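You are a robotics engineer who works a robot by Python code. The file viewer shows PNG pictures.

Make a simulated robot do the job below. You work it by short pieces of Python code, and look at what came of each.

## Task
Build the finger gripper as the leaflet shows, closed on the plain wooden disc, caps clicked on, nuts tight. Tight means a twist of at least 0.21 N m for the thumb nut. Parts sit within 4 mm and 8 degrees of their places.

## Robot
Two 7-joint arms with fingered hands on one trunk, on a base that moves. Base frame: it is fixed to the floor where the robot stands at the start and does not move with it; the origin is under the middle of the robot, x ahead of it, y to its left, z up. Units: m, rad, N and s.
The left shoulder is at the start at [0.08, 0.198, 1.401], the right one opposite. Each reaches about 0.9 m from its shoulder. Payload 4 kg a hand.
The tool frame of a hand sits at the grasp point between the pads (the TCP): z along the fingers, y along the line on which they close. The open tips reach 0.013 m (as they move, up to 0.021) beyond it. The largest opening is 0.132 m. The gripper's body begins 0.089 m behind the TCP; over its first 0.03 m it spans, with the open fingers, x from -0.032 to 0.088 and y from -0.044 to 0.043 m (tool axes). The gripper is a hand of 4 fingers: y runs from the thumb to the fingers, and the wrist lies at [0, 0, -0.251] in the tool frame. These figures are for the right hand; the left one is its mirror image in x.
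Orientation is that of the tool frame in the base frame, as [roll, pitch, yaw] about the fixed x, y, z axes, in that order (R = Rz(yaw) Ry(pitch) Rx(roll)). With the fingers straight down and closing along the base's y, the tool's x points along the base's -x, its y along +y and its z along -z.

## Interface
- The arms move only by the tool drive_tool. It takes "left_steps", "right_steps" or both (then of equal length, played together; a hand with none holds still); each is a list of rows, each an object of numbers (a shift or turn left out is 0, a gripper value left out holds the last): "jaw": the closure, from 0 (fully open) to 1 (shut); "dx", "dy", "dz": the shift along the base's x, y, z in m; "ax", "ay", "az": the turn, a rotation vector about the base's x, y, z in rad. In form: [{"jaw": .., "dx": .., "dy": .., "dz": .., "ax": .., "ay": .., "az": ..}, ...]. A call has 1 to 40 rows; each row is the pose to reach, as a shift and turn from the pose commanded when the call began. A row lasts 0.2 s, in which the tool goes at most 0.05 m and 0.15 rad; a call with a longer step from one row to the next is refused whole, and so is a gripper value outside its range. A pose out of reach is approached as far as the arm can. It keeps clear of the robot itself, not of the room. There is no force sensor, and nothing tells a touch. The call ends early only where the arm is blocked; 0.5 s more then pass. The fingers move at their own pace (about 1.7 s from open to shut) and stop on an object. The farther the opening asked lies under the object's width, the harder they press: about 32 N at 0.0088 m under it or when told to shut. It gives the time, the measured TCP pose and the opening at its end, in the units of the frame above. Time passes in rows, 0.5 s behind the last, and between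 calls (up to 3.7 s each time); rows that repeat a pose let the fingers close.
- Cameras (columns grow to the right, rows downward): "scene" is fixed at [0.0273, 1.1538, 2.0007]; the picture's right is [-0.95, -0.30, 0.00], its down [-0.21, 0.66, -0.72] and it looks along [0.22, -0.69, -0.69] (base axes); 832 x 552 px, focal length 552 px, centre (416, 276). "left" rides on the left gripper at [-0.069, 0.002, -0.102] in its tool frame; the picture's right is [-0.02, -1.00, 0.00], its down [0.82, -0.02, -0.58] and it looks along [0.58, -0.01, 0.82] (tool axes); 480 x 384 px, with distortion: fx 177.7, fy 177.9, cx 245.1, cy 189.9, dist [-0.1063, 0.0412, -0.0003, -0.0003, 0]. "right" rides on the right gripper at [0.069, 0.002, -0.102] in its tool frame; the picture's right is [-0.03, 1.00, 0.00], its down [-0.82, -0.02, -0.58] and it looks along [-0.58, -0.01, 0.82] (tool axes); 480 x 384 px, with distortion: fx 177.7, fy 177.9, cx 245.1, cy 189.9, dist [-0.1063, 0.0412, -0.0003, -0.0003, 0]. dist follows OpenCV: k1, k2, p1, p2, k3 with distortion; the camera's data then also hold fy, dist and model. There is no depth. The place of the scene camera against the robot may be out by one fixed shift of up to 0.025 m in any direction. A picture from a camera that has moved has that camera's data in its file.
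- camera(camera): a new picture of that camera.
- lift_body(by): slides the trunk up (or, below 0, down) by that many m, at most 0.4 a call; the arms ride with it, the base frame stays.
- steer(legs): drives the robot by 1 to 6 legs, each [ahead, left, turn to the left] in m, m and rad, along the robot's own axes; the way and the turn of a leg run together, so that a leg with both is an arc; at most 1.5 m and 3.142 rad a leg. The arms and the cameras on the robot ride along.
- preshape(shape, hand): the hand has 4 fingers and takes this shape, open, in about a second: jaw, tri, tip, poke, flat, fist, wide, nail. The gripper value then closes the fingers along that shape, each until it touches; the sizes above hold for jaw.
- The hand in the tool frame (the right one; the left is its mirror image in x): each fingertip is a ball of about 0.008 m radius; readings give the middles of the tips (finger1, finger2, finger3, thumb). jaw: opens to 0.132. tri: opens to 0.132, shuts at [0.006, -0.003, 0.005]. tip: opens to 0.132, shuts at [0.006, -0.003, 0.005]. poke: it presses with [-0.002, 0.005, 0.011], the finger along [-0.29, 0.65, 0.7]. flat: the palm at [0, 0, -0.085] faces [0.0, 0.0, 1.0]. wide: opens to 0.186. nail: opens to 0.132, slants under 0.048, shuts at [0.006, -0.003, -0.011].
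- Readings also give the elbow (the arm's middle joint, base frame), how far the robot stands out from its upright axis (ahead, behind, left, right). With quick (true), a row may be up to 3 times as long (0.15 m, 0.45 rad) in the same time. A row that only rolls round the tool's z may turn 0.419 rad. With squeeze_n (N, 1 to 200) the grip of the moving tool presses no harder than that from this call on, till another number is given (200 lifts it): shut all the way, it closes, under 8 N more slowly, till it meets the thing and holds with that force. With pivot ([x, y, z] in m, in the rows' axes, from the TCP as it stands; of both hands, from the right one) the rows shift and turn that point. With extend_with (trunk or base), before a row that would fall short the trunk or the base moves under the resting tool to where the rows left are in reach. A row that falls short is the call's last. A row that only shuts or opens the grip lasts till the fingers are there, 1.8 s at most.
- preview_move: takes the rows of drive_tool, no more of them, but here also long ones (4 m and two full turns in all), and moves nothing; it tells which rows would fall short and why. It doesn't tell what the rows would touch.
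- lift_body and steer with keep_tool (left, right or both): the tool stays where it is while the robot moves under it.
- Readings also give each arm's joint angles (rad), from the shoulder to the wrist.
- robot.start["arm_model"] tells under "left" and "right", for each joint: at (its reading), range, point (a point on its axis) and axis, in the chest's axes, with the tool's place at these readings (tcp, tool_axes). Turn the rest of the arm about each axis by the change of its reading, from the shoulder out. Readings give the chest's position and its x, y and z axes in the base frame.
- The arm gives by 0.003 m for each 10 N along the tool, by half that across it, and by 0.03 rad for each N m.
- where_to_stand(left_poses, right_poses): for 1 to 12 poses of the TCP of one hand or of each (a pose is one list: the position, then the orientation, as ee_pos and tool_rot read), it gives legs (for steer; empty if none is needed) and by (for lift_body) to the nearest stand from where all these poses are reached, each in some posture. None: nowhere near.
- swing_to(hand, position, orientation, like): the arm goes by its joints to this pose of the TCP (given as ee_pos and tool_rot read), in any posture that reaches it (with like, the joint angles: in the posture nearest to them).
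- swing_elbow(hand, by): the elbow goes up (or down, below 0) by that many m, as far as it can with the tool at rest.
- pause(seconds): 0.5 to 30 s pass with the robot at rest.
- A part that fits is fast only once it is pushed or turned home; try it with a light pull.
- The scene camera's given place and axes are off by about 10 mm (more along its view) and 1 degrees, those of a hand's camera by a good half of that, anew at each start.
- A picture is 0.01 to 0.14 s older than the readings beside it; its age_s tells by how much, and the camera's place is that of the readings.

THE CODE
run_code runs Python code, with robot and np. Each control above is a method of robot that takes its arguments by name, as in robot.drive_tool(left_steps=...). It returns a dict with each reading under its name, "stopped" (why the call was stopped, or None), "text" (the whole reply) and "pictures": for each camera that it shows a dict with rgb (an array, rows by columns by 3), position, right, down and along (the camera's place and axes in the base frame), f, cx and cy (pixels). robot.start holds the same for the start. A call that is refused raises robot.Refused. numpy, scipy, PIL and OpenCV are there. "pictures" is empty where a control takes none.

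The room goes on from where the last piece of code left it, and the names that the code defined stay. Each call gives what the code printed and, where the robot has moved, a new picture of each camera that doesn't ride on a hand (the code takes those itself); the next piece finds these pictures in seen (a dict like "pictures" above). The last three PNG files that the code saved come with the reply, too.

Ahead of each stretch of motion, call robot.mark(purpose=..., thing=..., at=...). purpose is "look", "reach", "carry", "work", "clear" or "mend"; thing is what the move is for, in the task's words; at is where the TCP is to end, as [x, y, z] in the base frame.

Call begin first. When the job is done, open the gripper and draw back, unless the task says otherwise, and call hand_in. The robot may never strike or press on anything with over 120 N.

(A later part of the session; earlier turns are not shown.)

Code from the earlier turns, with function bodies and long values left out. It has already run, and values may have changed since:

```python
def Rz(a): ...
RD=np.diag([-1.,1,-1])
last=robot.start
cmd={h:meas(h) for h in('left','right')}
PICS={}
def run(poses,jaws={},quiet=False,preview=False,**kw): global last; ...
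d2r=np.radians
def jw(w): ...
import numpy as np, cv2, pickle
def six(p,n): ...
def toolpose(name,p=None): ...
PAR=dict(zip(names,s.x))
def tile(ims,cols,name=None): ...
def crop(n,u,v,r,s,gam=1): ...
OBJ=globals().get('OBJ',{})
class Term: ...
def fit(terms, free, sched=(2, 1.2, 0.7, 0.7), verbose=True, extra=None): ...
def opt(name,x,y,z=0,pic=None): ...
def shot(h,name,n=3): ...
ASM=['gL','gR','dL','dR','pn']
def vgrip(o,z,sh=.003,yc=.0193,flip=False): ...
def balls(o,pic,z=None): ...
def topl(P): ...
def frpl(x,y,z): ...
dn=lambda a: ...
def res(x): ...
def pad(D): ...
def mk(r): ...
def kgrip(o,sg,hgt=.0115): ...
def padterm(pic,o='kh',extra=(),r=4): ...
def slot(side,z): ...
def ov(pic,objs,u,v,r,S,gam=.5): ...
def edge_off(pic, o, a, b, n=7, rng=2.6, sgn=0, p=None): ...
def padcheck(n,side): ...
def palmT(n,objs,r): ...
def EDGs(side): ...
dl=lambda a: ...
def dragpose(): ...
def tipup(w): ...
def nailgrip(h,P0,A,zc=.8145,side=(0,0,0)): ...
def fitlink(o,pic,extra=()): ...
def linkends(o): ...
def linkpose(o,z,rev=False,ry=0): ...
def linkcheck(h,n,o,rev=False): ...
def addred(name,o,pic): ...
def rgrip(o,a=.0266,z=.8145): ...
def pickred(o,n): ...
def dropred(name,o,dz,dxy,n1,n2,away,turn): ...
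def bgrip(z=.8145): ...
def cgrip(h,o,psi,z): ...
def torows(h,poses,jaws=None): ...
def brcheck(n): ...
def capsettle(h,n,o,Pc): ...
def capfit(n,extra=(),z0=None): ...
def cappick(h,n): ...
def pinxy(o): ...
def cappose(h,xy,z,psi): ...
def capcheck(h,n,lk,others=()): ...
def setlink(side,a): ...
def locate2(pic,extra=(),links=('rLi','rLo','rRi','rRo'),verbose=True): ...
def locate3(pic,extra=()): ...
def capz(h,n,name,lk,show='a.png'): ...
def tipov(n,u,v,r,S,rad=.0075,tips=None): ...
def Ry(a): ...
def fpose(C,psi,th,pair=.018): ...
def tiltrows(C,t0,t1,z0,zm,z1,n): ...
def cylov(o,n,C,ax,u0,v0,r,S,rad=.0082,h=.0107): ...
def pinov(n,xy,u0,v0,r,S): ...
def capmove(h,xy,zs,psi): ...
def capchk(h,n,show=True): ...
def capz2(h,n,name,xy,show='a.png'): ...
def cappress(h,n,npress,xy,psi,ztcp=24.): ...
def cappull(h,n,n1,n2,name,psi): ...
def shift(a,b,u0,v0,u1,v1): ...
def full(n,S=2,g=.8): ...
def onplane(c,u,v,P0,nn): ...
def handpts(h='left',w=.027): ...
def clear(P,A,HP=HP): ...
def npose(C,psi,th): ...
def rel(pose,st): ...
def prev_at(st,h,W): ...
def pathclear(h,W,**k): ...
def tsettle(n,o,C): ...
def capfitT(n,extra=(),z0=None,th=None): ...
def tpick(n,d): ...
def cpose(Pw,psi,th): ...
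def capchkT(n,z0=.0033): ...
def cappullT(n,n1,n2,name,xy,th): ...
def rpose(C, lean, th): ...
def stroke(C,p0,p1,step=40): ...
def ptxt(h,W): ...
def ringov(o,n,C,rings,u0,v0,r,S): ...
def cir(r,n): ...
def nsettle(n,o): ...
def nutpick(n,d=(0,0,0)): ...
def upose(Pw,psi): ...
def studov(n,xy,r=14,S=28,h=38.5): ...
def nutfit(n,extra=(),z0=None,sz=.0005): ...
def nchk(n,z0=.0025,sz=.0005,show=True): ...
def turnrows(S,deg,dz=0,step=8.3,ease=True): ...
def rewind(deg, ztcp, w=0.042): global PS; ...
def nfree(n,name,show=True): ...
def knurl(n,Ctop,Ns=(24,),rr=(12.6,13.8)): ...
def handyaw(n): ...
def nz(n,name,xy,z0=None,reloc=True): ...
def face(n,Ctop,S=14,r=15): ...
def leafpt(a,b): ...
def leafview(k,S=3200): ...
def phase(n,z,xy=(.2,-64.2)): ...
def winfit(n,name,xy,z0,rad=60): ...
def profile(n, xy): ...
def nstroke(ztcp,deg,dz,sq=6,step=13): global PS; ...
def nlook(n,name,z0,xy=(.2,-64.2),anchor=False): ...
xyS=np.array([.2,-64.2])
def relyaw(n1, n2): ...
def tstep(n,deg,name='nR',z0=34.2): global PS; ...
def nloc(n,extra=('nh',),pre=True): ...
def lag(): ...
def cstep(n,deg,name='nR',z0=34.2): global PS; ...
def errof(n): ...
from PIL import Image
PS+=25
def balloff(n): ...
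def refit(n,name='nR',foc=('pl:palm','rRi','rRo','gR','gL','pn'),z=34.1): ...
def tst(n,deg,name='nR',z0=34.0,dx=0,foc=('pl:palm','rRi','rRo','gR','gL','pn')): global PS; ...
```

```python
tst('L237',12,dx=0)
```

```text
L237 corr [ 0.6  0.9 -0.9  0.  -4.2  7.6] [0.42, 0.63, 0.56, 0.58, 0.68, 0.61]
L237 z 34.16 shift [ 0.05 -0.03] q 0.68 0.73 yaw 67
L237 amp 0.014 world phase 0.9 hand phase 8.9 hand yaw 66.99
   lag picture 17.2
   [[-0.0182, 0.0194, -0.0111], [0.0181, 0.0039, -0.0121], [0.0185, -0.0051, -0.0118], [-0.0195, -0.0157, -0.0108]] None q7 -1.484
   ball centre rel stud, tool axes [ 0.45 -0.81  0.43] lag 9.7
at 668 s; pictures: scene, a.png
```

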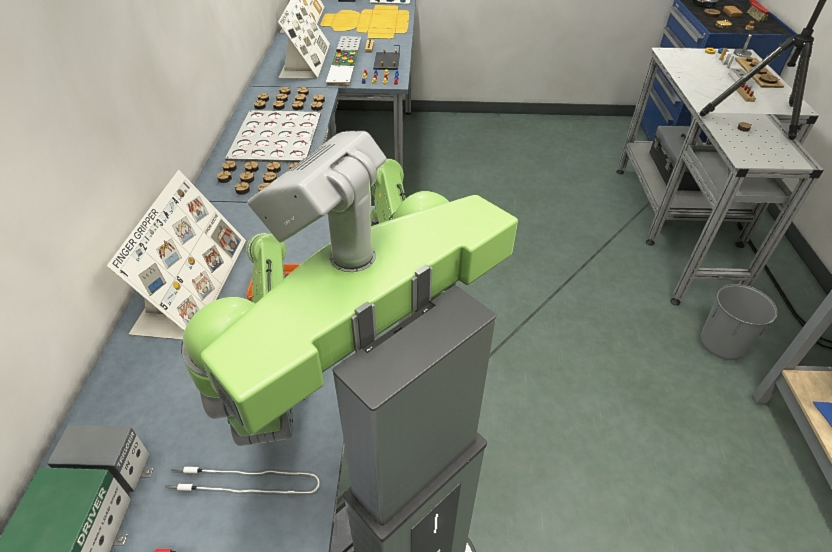

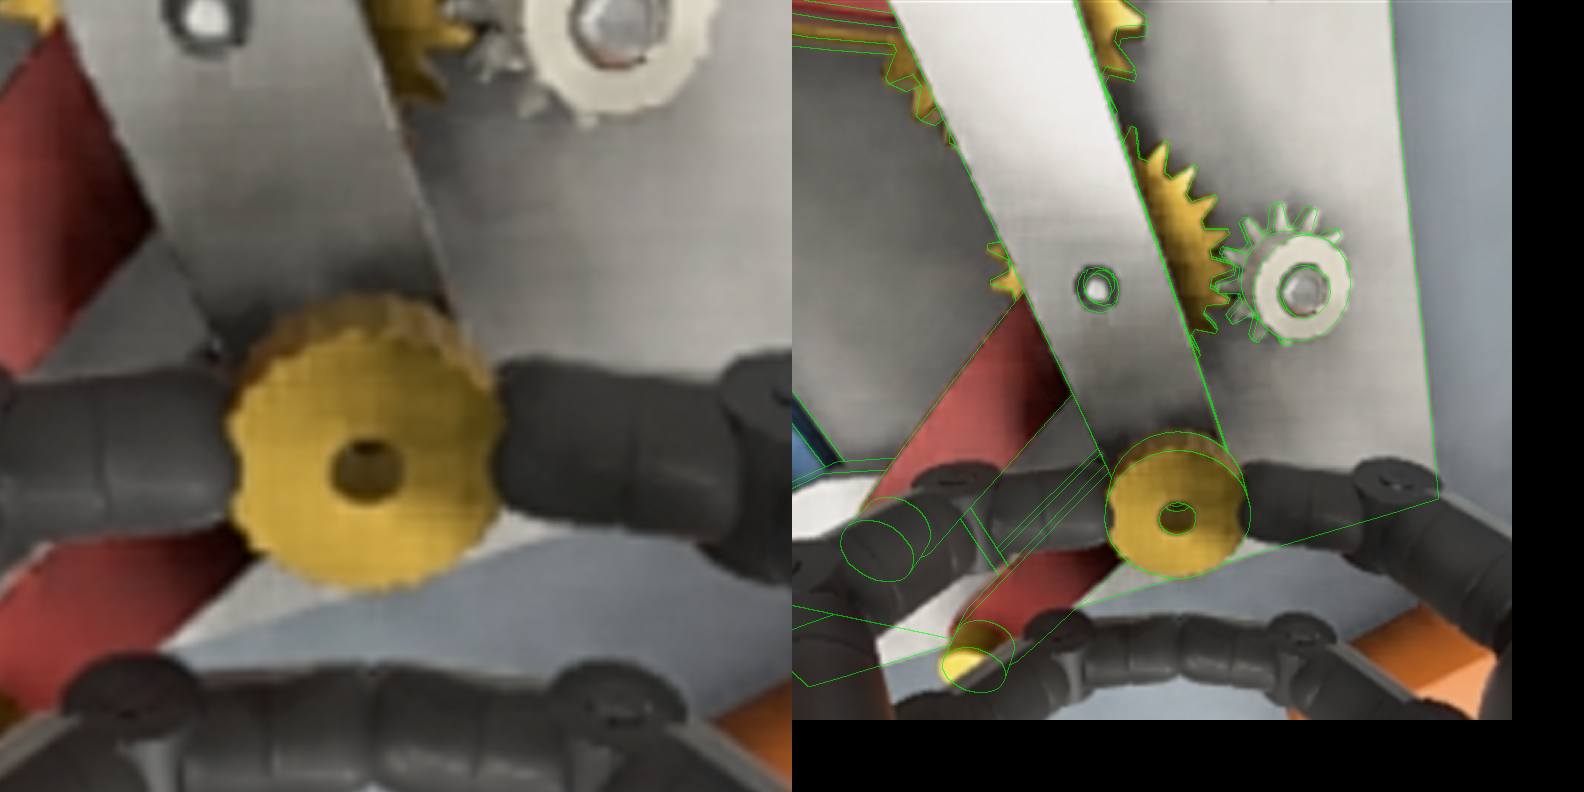

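```python
tst('L238',12,dx=0)
```

```text
L238 corr [ 0.8  2.4  0.2 -0.2 -1.6  3.4] [0.39, 0.46, 0.43, 0.4, 0.61, 0.64]
L238 z 34.09 shift [0.05 0.05] q 0.55 0.77 yaw 54
L238 amp 0.016 world phase 8.6 hand phase 14.2 hand yaw 54.37
   lag picture 6.5
   [[-0.0186, 0.0179, -0.0118], [0.0181, 0.0039, -0.0121], [0.0185, -0.0051, -0.0118], [-0.0166, -0.0161, -0.0113]] None q7 -1.677
   ball centre rel stud, tool axes [-5.52 -0.38  0.83] lag 3.1
at 669 s; pictures: scene, a.png
```

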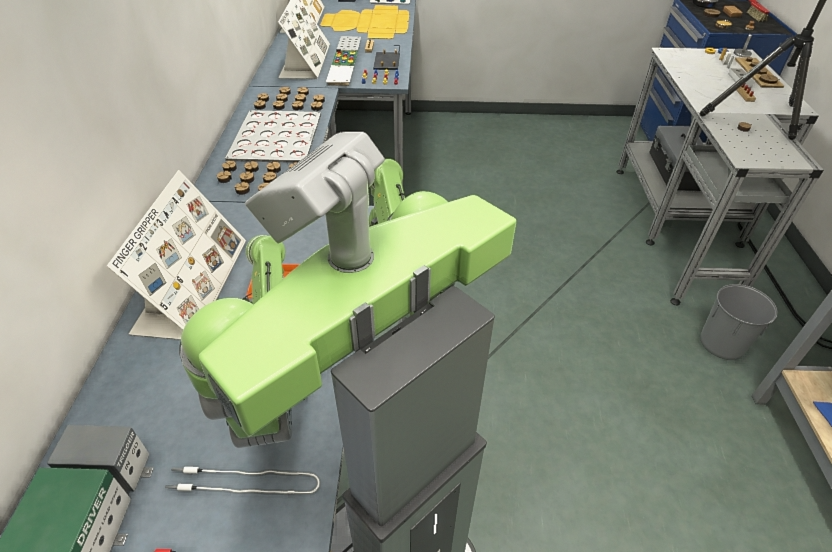

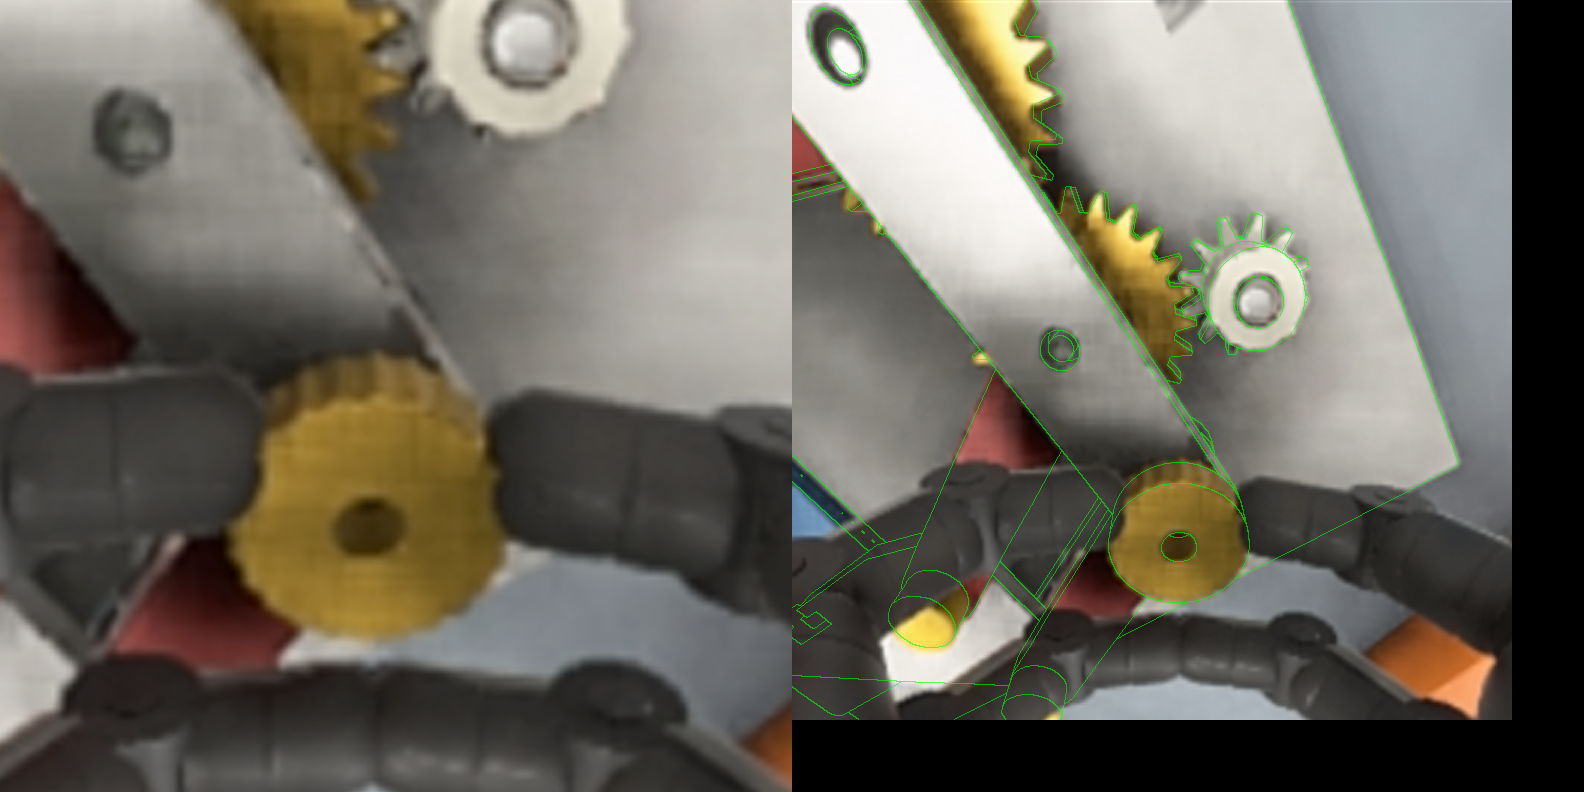

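```python
print(last['text'])
for n in ['L231','L232','L233','L234','L235','L236','L237','L238']:
    print(n,PICS[n]['q'],errof(n),np.round(toolpose(n)[1].T@(toolpose(n)[0]-PICS[n]['cmd'][0])*1e3,1))
```

```text
time_s: 669.4
left_ee_pos: [0.6848, 0.3012, 0.8619]
left_tool_rot: [-3.14, 0.001, -2.196]
left_width: 0.0122
left_shape: nail
left_fingertips: [[-0.0186, 0.0179, -0.0118], [0.0181, 0.0039, -0.0121], [0.0185, -0.0051, -0.0118], [-0.0166, -0.0161, -0.0113]]
left_joint angles: [-0.578, 0.213, 0.73, 1.004, 1.005, -2.531, -1.677]
left_elbow: [0.5447, 0.5666, 1.0367]
right_ee_pos: [0.477, 0.0302, 0.9524]
right_tool_rot: [3.137, 0.0, -1.922]
right_width: 0.0241
right_shape: nail
right_fingertips: [[0.0175, 0.0213, -0.0114], [-0.0182, 0.0199, -0.0108], [-0.0188, -0.0194, -0.011], [0.0174, -0.0211, -0.0103]]
right_joint angles: [0.529, -0.286, 1.682, 0.586, 2.059, 2.621, -1.768]
right_elbow: [0.3271, 0.2848, 1.1141]
left joints allow a turn about the tool's z of: [1.571, -5.061]
trunk travel left (down, up): [-0.68, 0.16]
robot x, y, heading: [0.2877, 0.6049, -0.508]
stands out: [0.565, 0.275, 0.291, 0.504]
chest position: [0.2903, 0.6008, 1.2709]
chest axes: [[0.8738, -0.4862, -0.0028], [0.4862, 0.8738, 0.0002], [0.0023, -0.0015, 1.0]]
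L231 [-0.55, 0.216, 0.836, 0.838, 0.92, -2.412, -0.675] (array([1.1, 0.5, 0. ]), array([-1.6,  1. , -1.1])) [ 0.8 -0.6  1.1]
L232 [-0.55, 0.216, 0.834, 0.836, 0.918, -2.412, -0.677] (array([ 0.8, -0.2,  2.3]), array([ 2.6, -1. , -0.1])) [-0.2 -1.1  2.4]
L233 [-0.555, 0.227, 0.812, 0.853, 0.927, -2.426, -0.827] (array([-1.4, -0.9,  1.6]), array([ 1.6, -4. , -9.6])) [-1.5 -1.5  2.3]
L234 [-0.564, 0.229, 0.787, 0.892, 0.942, -2.445, -1.054] (array([-0.4, -1.8,  0. ]), array([ 0.6,  4. , -4. ])) [ 0.2 -1.8  0.9]
L235 [-0.565, 0.236, 0.773, 0.902, 0.951, -2.454, -1.148] (array([ 1.3, -2.2,  0.2]), array([-0.6,  2. , -3.7])) [ 0.8 -1.6  1.5]
L236 [-0.571, 0.234, 0.761, 0.923, 0.97, -2.477, -1.299] (array([ 0.5, -1.3,  1.1]), array([-5.6, -1. , -5.2])) [ 0.3 -1.5  1.1]
L237 [-0.576, 0.227, 0.744, 0.963, 0.986, -2.496, -1.484] (array([ 1.4, -1.4,  0.2]), array([-2.6,  5. , -9.7])) [ 0.4 -1.6  1.1]
L238 [-0.578, 0.213, 0.73, 1.004, 1.005, -2.531, -1.677] (array([-3.2, -1.7,  1.7]), array([ 1.6, -1. , -3.1])) [-5.6 -1.   1.6]
at 669 s; pictures: none, as the robot has not moved
```

```python
print([ (k,OBJ[k].get('kind') if isinstance(OBJ[k],dict) else OBJ[k]) for k in OBJ if k.startswith('n')])
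P,A=cmd['left']
robot.mark(purpose='clear',thing='thumb nut',at=[float(x) for x in P+[0,0,.035]])
rows=[(P,A)]*3+[(P+[0,0,.008],A),(P+[0,0,.022],Rz(d2r(4))@A),(P+[0.002,0.004,.036],Rz(d2r(12))@A)]
run({'left':rows},{'left':[jw(.038)]*len(rows)},quiet=True);PS+=12
print(last['left_fingertips'],last['stopped'],PS)
shot('left','L239');refit('L239');print(errof('L239'))
tile([full('L239'),ov('L239',['pl']+ASM,240,120,120,4,.9)],2,'a.png')
```

```text
[('nut1', ('tnut', 'table')), ('nut2', ('tnut', 'table')), ('nh', ('tnut', 'left')), ('nR', ('tnut', 'pl'))]
[[-0.0172, 0.0273, -0.0109], [0.018, 0.0267, -0.0108], [0.0179, -0.027, -0.0108], [-0.0198, -0.0273, -0.0106]] None -294
L239 corr [-0.2 -0.5 -0.6  0.3 -1.3  2.5] [0.45, 0.74, 0.71, 0.62, 0.7, 0.68]
L239 z 34.56 shift [ 0.11 -0.2 ] q 0.72 0.87 yaw 66
L239 amp 0.009 world phase 8.5 hand phase 2.2 hand yaw 66.29
   lag picture 5.1
(array([-0.3, -1.8, -0.4]), array([ 1.6, -1. , -2.7]))
at 672 s; pictures: scene, a.png
```

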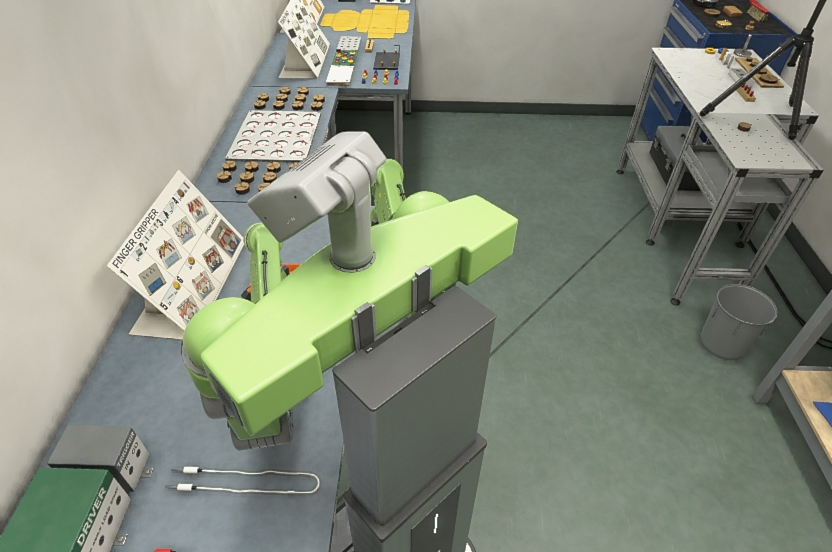

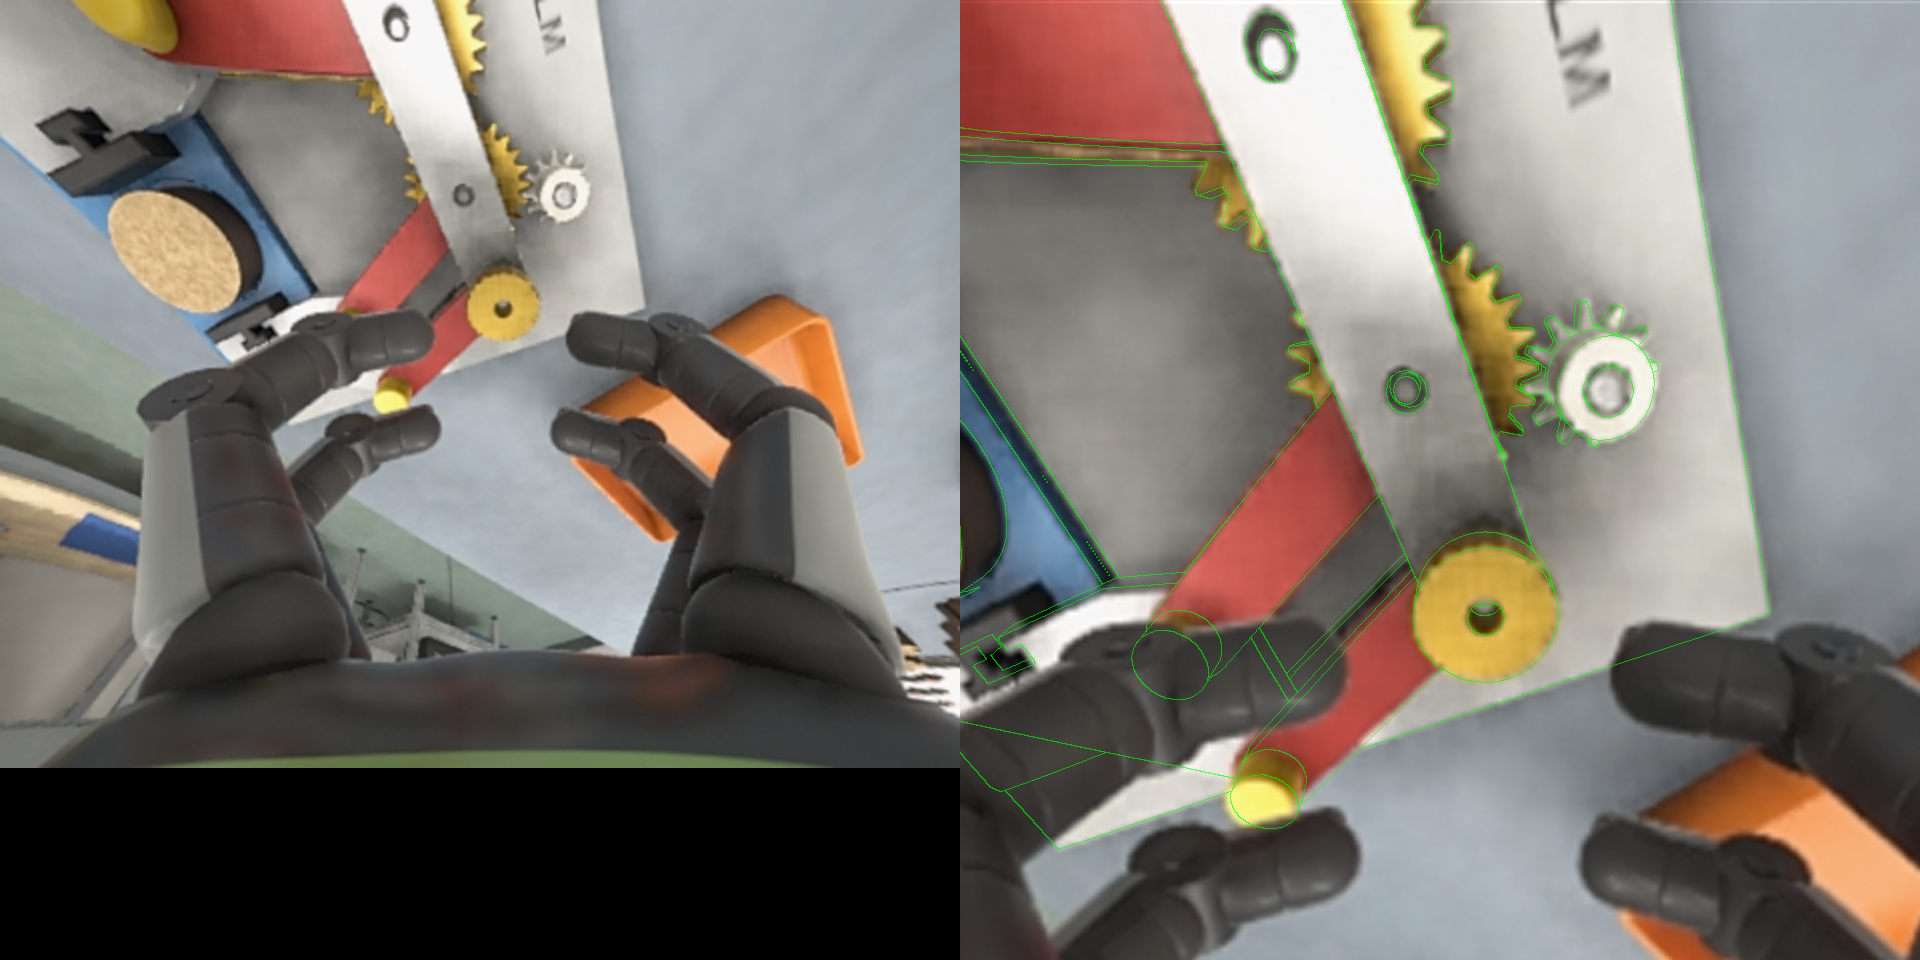

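```python
N2=opt('nut2',0,0);print(N2,six(PAR,'nut2'),opt('nut1',0,0))
tg=npose(N2+[0,0,.009+.030],-135,0)
P,A=cmd['left'];n=20
rows=[]
w=np.ones(n);w[0]=.6;w[-1]=.5;f=np.cumsum(w)/w.sum()
for s in f:
    Pi=P+(tg[0]-P)*s;Pi[2]=P[2]+(tg[0][2]-P[2])*max(0,(s-.7)/.3)**1.5+.008*np.sin(np.pi*min(1,s/.8))
    rows.append((Pi,Rz(d2r(159*s))@A))
print(np.degrees(159*np.diff(f).max()*np.pi/180),np.round([r[0] for r in rows[::4]],3),tg[0])
r=run({'left':rows},preview=True)
```

```text
[0.8065 0.4923 0.8202] [0.8065 0.4923 0.     0.     0.     0.    ] [0.8472 0.4476 0.8202]
8.32460732984294 [[0.688 0.31  0.901]
 [0.716 0.352 0.906]
 [0.745 0.394 0.907]
 [0.773 0.436 0.904]
 [0.801 0.479 0.878]] [0.8192 0.505  0.8482]
every row is in reach
left fingertips at the last pose, as now bent (base frame): [[0.826, 0.473, 0.859], [0.852, 0.498, 0.859], [0.814, 0.536, 0.859], [0.787, 0.51, 0.859]]
at 672 s; pictures: scene
```

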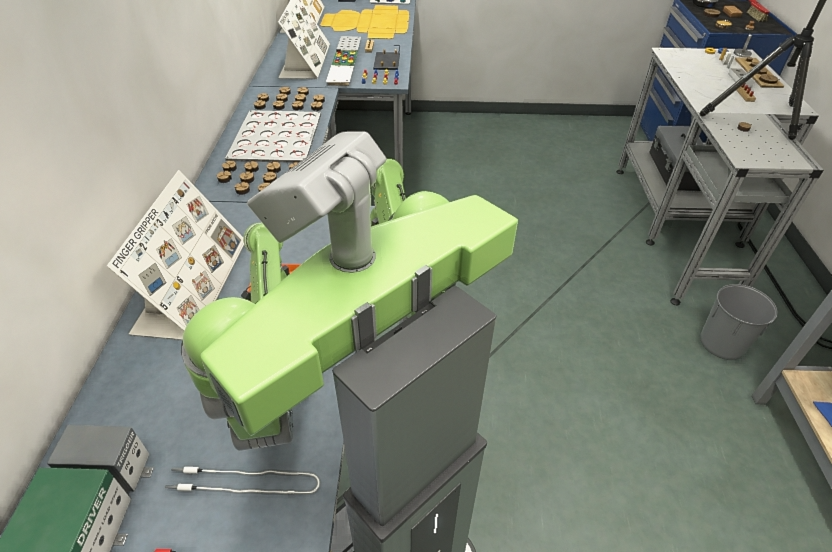

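```python
robot.mark(purpose='reach',thing='thumb nut',at=[float(x) for x in tg[0]-[0,0,.03]])
run({'left':rows},{'left':[jw(.038)]*len(rows)},quiet=True);PS=-135
print(last['stopped'],last['left_joint angles'])
shot('left','L240')
t=Term('L240','nut2',r=7,dil=4);fit([t],{'L240.x':(0,.004),'L240.y':(0,.004),'L240.z':(0,.0008)},sched=(4,3,2,1.2,.7,.7),verbose=0)
print(np.round(six(PAR,'L240')*1e3,1),t.q,errof('L240'))
P,A=toolpose('L240');b=P+A@np.array([-.018,0,-.011]);print('ball rel nut',np.round((b-N2)*1e3,1))
tile([full('L240'),ov('L240',['nut2'],250,150,60,6,.9)],2,'a.png')
```

```text
None [-0.056, -0.258, 1.428, 0.604, 0.782, -2.217, 0.564]
[ 0.4 -1.3 -0.6  0.   0.   0. ] 0.8361353892862469 (array([ 2. , -0.1,  0.3]), array([2.6, 5. , 0.4]))
ball rel nut [ 1.7  0.2 38. ]
at 676 s; pictures: scene, a.png
```

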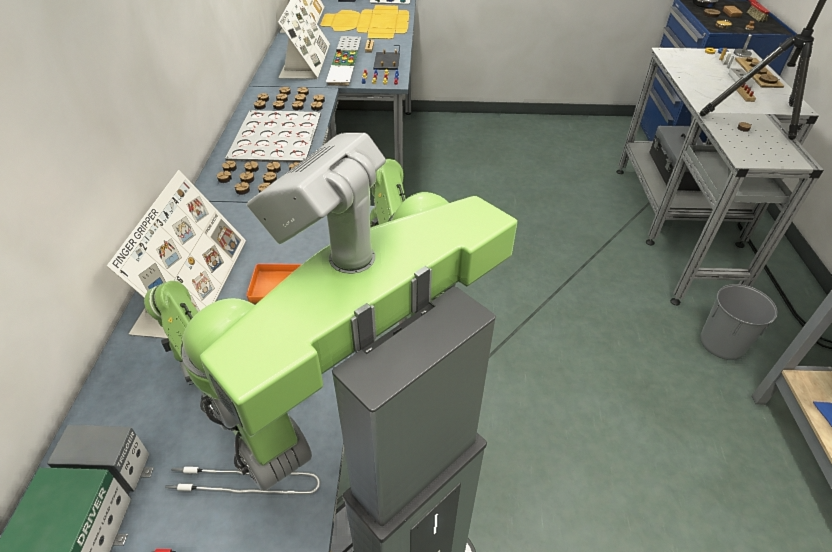

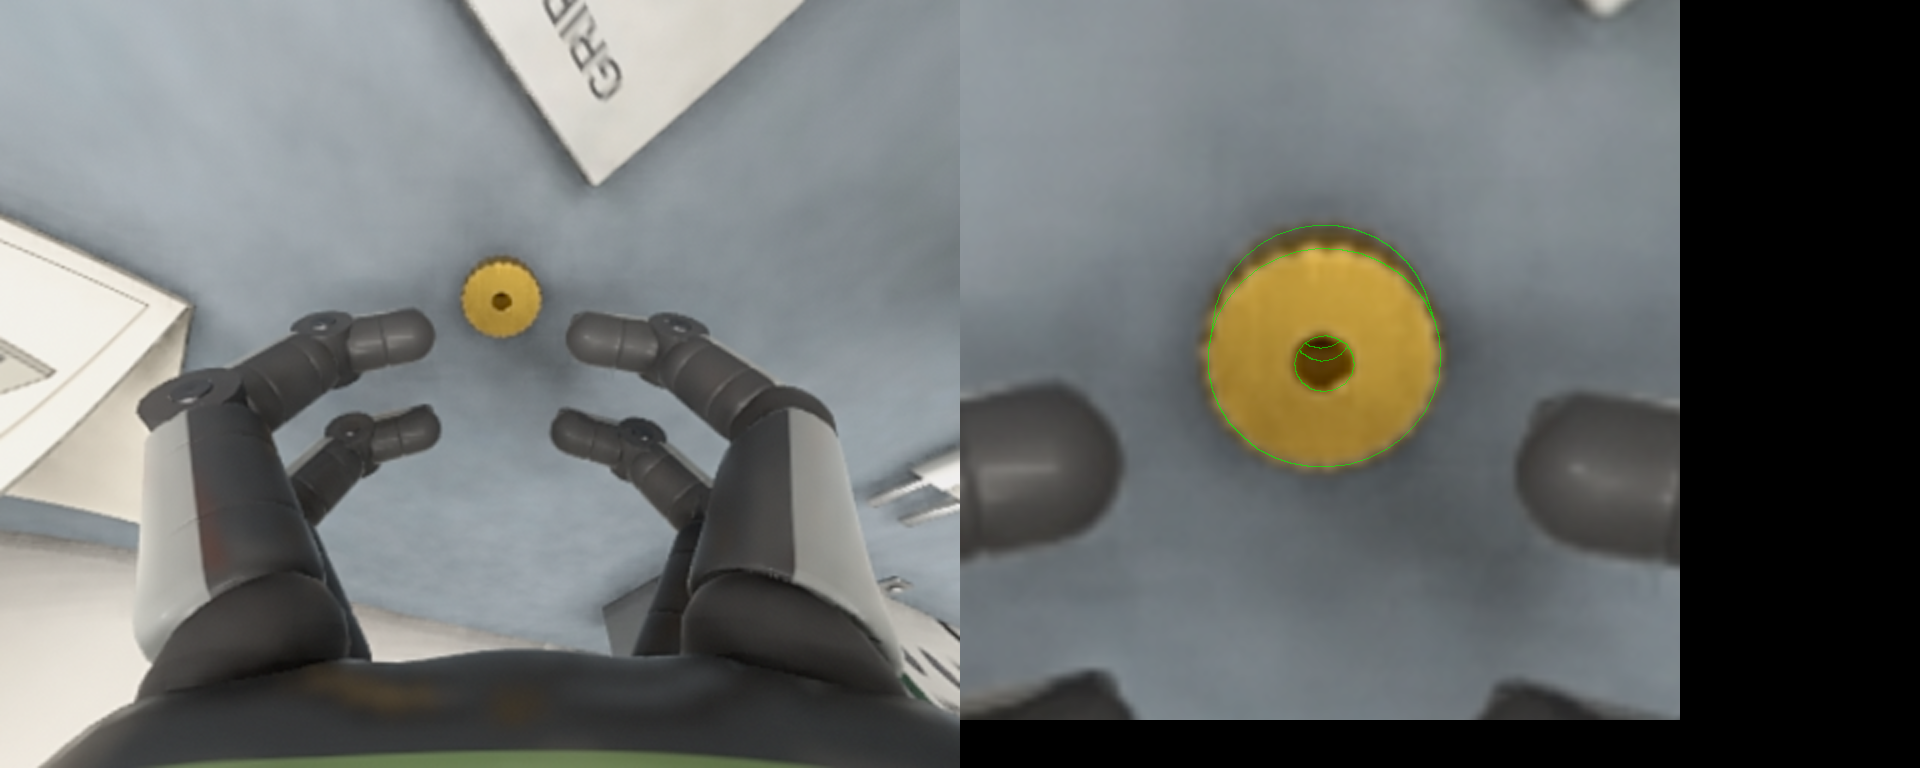

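```python
P,A=cmd['left'];d=np.array([-1.7,-.2,-28.5])*1e-3
run({'left':[(P+d*np.array([min(1,2*s),min(1,2*s),s]),A) for s in(.35,.7,.92,1.)]},quiet=True)
t=nsettle('L241','nut2');tile([tipov('L241',253,175,50,8),t.show(S=10)],2,'a.png')
```

```text
ball rel nut (toward camera, left, up) [0.3 0.3 8.3] corr [ 0.8 -0.5 -1.6] q 0.82 nh [17.7 -0.3  2.7] [[-0.0172, 0.0273, -0.0109], [0.018, 0.0267, -0.0108], [0.0179, -0.027, -0.0108], [-0.0198, -0.0273, -0.0106]]
at 678 s; pictures: scene, a.png
```

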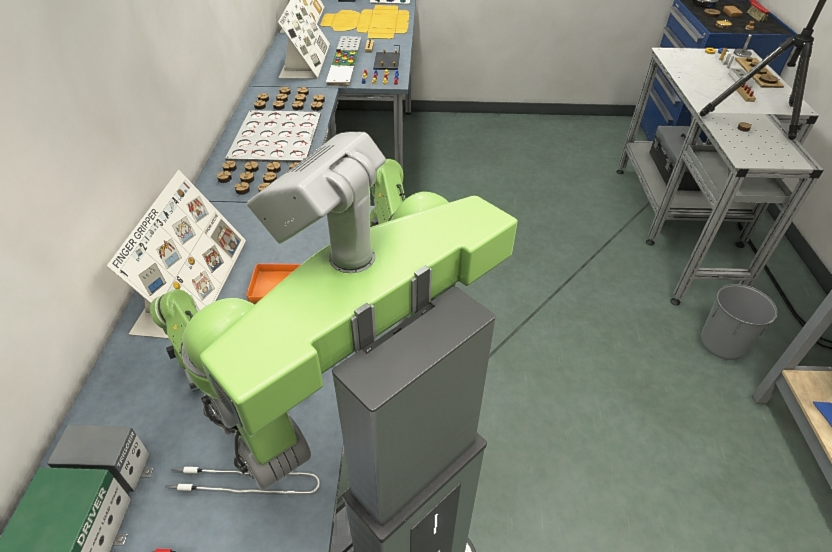

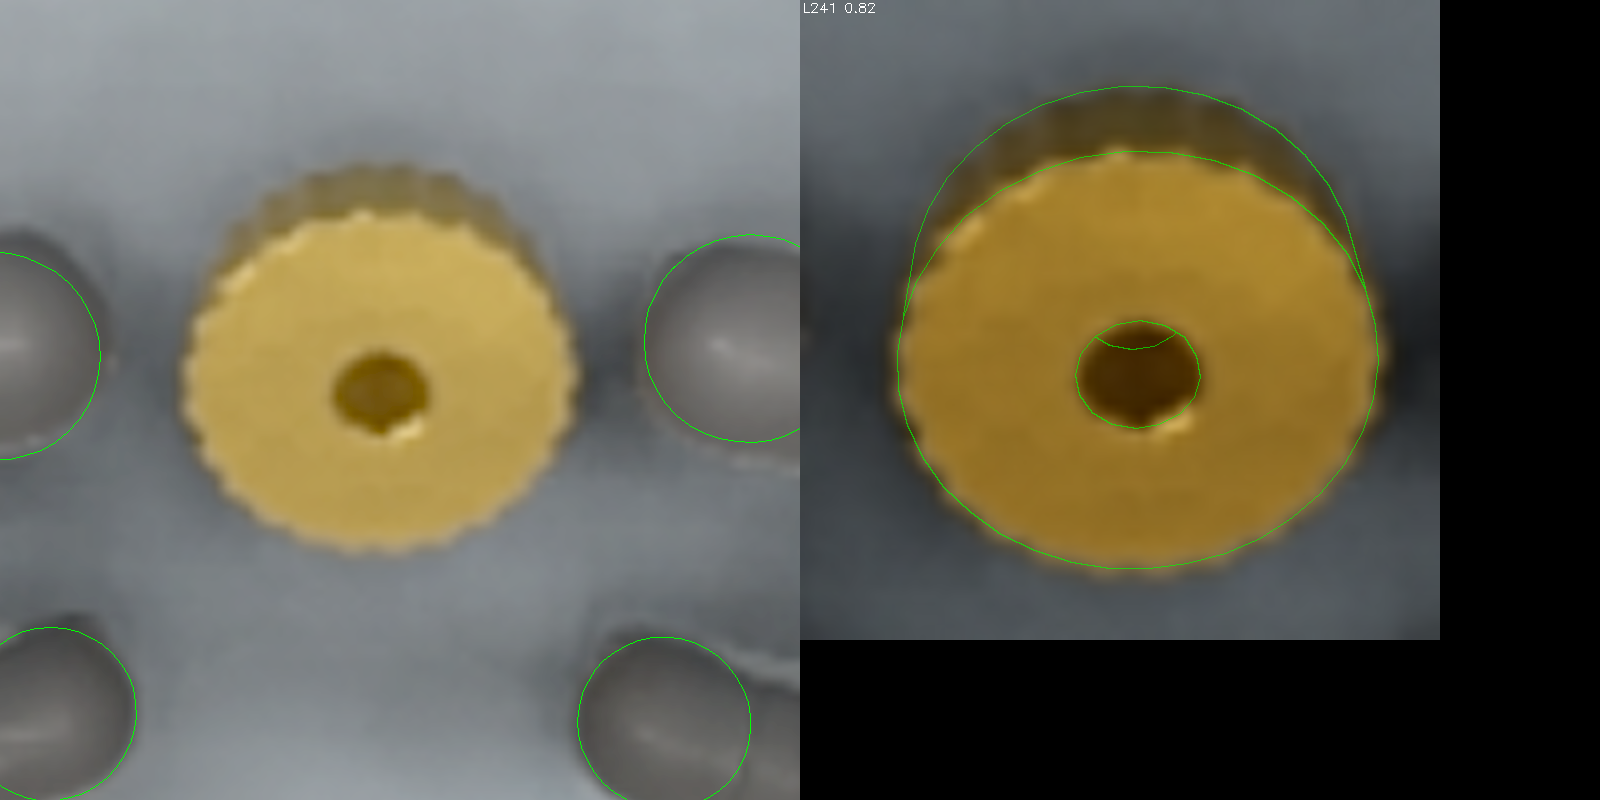

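```python
nutpick('L242',(-.3,-.3,.5))
```

```text
0.0093 [[-0.0183, 0.0199, -0.0112], [0.0184, 0.0044, -0.011], [0.0177, -0.0058, -0.0108], [-0.0191, -0.0188, -0.0096]]
nh L242 [18.62  0.23  1.96] [ 0.1 -0.5] q 0.81
at 681 s; pictures: scene, a.png
```

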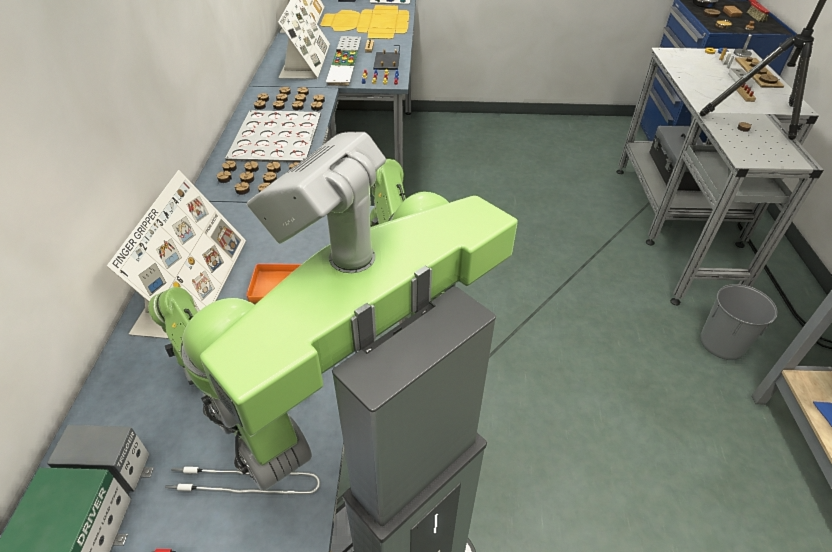

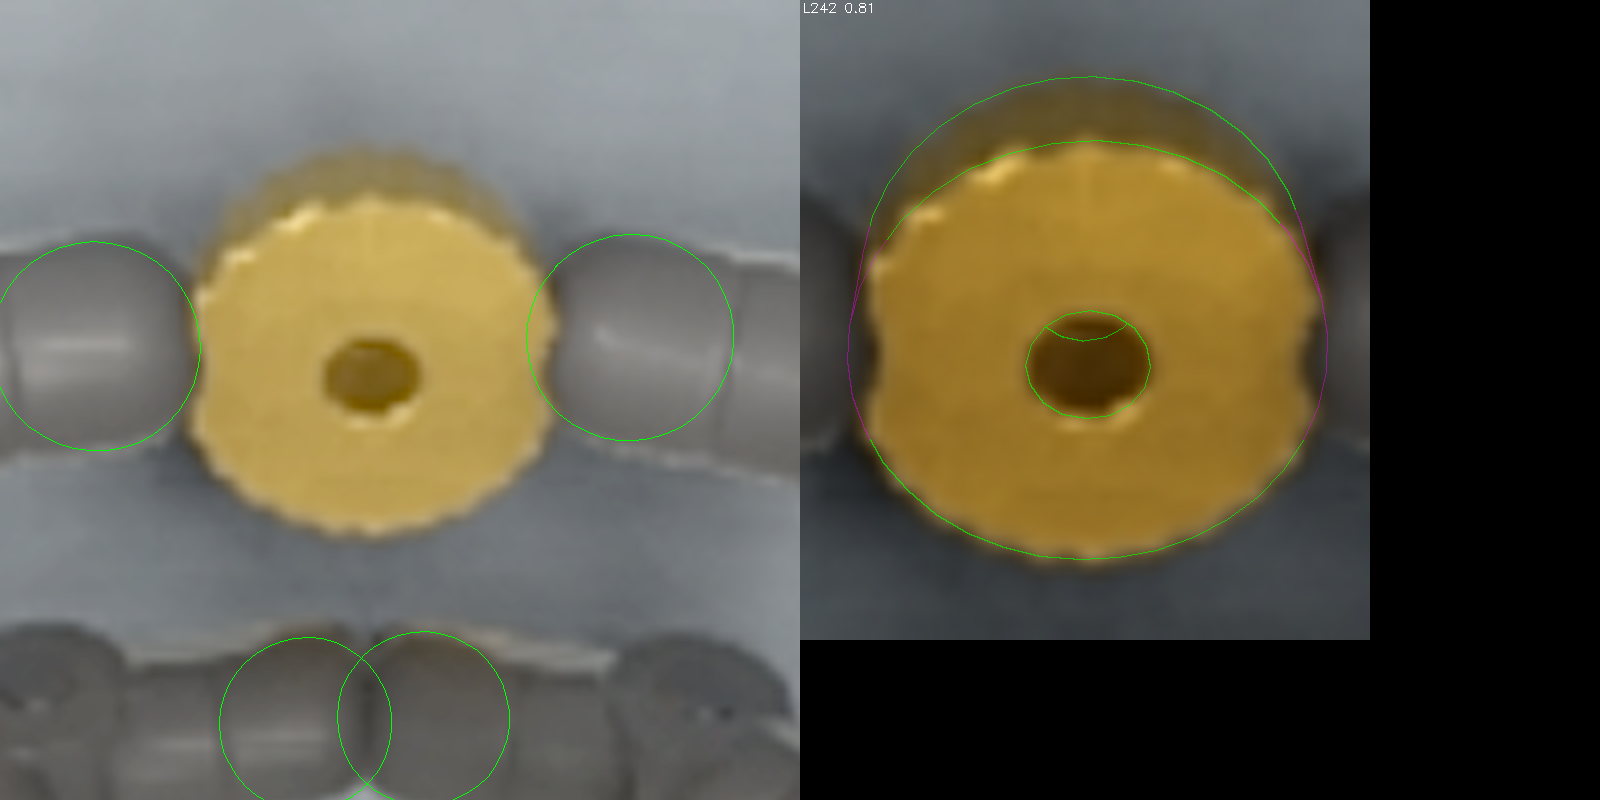

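```python
xyS=np.array([0.,64.15]);ASM=['gL','gR','dL','pn','fL','rLi','rLo','rRi','br','cLi','cLo','nR']
P,A=cmd['left'];U0=P+(A@RD)@six(PAR,'nh')[:3];U1=frpl(*xyS,61)
n=15;w=np.ones(n);w[0]=.5;w[1]=.8;w[-1]=.4;w[-2]=.75;f=np.cumsum(w)/w.sum()
# curved path: rise first, then across
tt=np.linspace(0,1,200)[:,None];C=np.r_[U0[:2]*.9+U1[:2]*.1,U1[2]+.008]
B=(1-tt)**2*U0+2*tt*(1-tt)*C+tt**2*U1;L=np.r_[0,np.cumsum(np.linalg.norm(np.diff(B,axis=0),axis=1))]
rows=[upose([np.interp(s*L[-1],L,B[:,k]) for k in range(3)],-135+100*s) for s in f]
print(L[-1],L[-1]*np.diff(f).max(),100*np.diff(f).max());print(np.round([topl(r[0]) for r in rows],0))
r=run({'left':rows},preview=True)
```

```text
0.14930496939429122 0.011100741218906413 7.434944237918217
[[119. 130.   4.]
 [115. 130.  12.]
 [108. 130.  22.]
 [100. 128.  31.]
 [ 91. 125.  39.]
 [ 80. 121.  46.]
 [ 69. 117.  50.]
 [ 57. 112.  54.]
 [ 45. 107.  57.]
 [ 33. 101.  58.]
 [ 21.  95.  59.]
 [  9.  89.  60.]
 [ -2.  82.  60.]
 [-11.  77.  59.]
 [-16.  74.  59.]]
every row is in reach
left fingertips at the last pose, as now bent (base frame): [[0.707, 0.458, 0.901], [0.669, 0.467, 0.901], [0.663, 0.458, 0.901], [0.686, 0.427, 0.9]]
at 681 s; pictures: scene
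```

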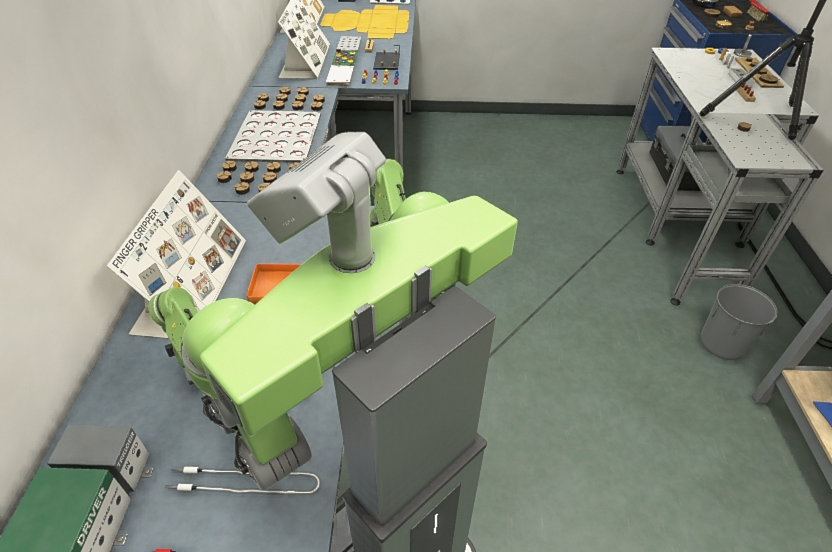

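```python
robot.mark(purpose='carry',thing='thumb nut',at=[float(x) for x in upose(frpl(*xyS,38),-35)[0]])
run({'left':rows},quiet=True);PS=-35;print(last['stopped'])
nchk('L243',z0=.002)
Image.fromarray(full('L243')).save('b.png')
```

```text
None
L243 corr [0.3 0.5 1.8 4.3 3.8 4.9] [0.47, 0.61, 0.64, 0.19, 0.74, 0.69, 0.8]
nh L243 [19.13  0.24  2.11] [ 0.9 -2.5] q 0.57
nut (array([ 1.96, 64.23, 62.76]), array([  0.9 ,  -2.24, -33.3 ])) err [1.5 0.2 1.7] yaw err 0.0052 meas err [ 1.2 -0.3 -0.2] 0.0003 [[-0.0183, 0.0199, -0.0112], [0.0184, 0.0044, -0.011], [0.0177, -0.0058, -0.0108], [-0.0191, -0.0188, -0.0096]] 2.841
at 684 s; pictures: scene, a.png, b.png
```

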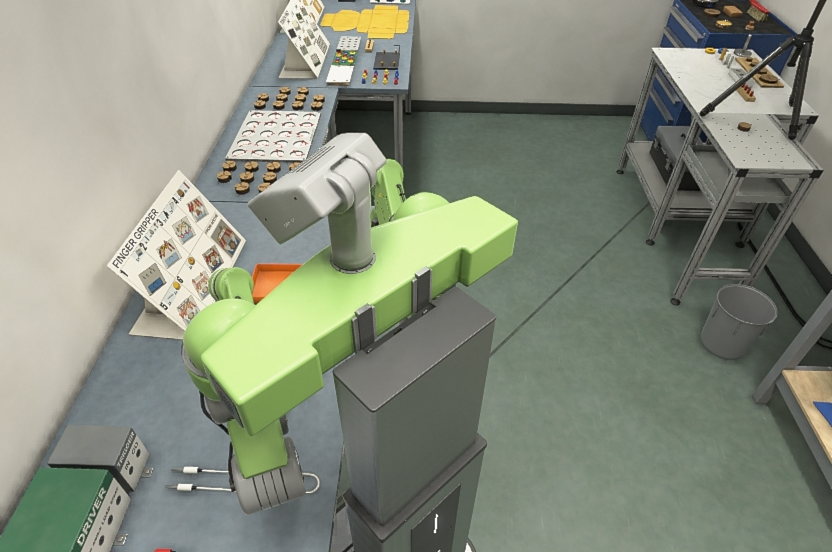

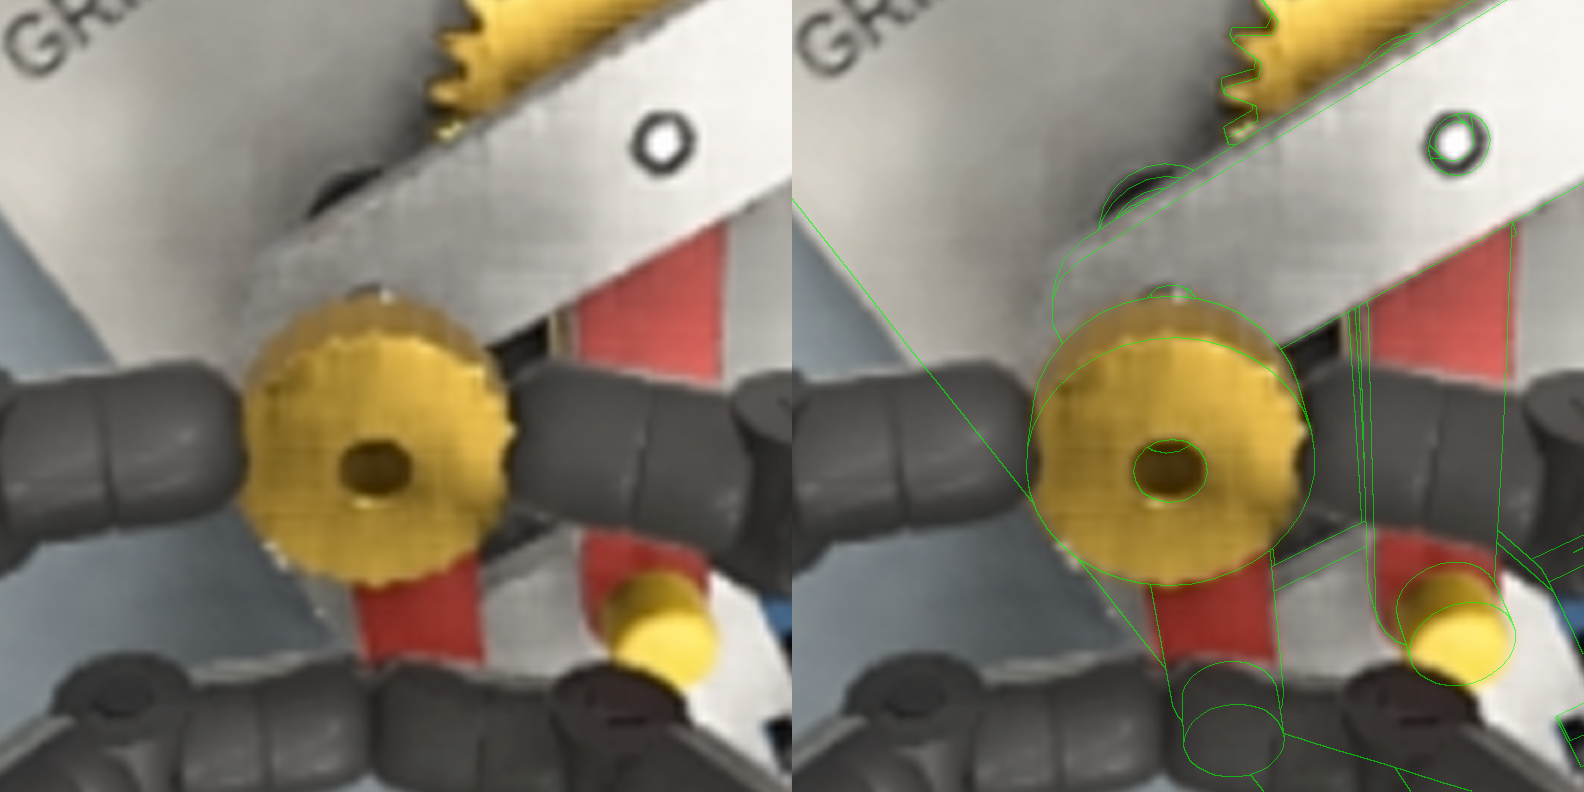

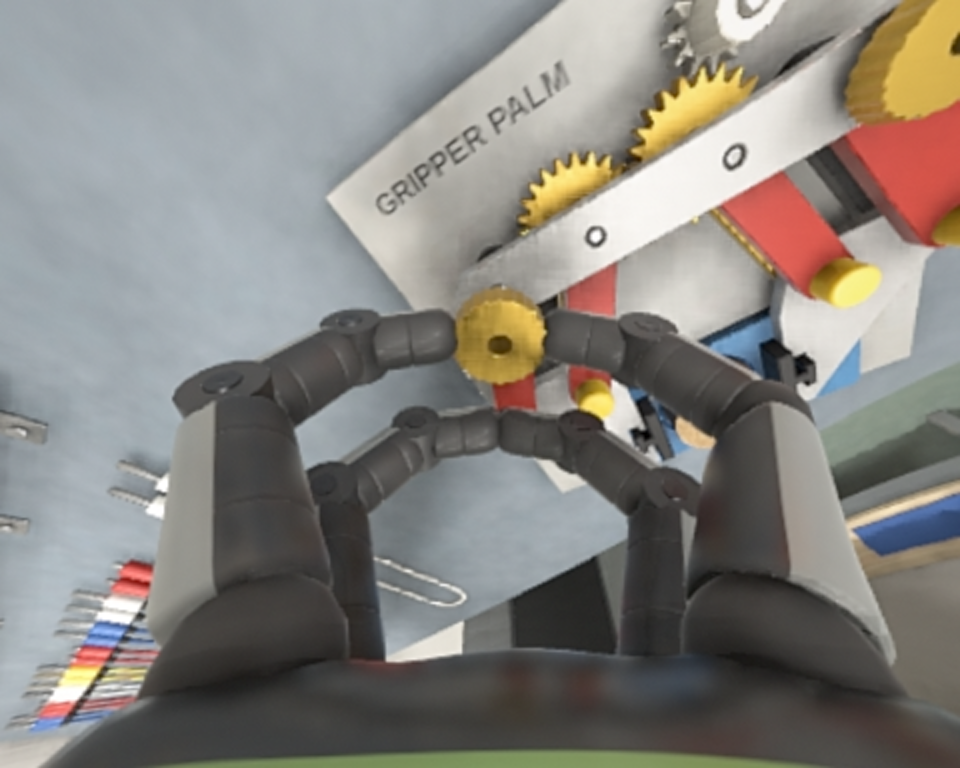

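```python
nutfit('L242',z0=.002)
for k,v in zip('x y z rx ry'.split(),(.0188,.00024,.002,0,0)): PAR['nh.'+k]=v
cmd['left']=(toolpose('L243')[0],cmd['left'][1])
rows=[upose(frpl(*xyS,z),-35) for z in(57,49,44,42.5)]
run({'left':rows},quiet=True);nchk('L244',z0=.002,sz=.0003)
```

```text
nh L242 [18.58  0.35  1.81] [ 0.7 -0.7] q 0.81
L244 corr [ 0.1  0.9  0.2  2.8 -0.9  2.1] [0.48, 0.63, 0.67, 0.47, 0.38, 0.66, 0.77]
nh L244 [19.81  0.48  1.81] [-0.1  0.8] q 0.60
nut (array([ 0.76, 63.6 , 40.64]), array([ -0.11,   0.98, -33.58])) err [-0.2 -0.2 -1.6] yaw err 0.0004 meas err [-0.4 -1.1 -1.8] -0.0017 [[-0.0178, 0.019, -0.0104], [0.0184, 0.0044, -0.011], [0.0177, -0.0058, -0.0108], [-0.0181, -0.0177, -0.0106]] 2.791
at 685 s; pictures: scene, a.png
```

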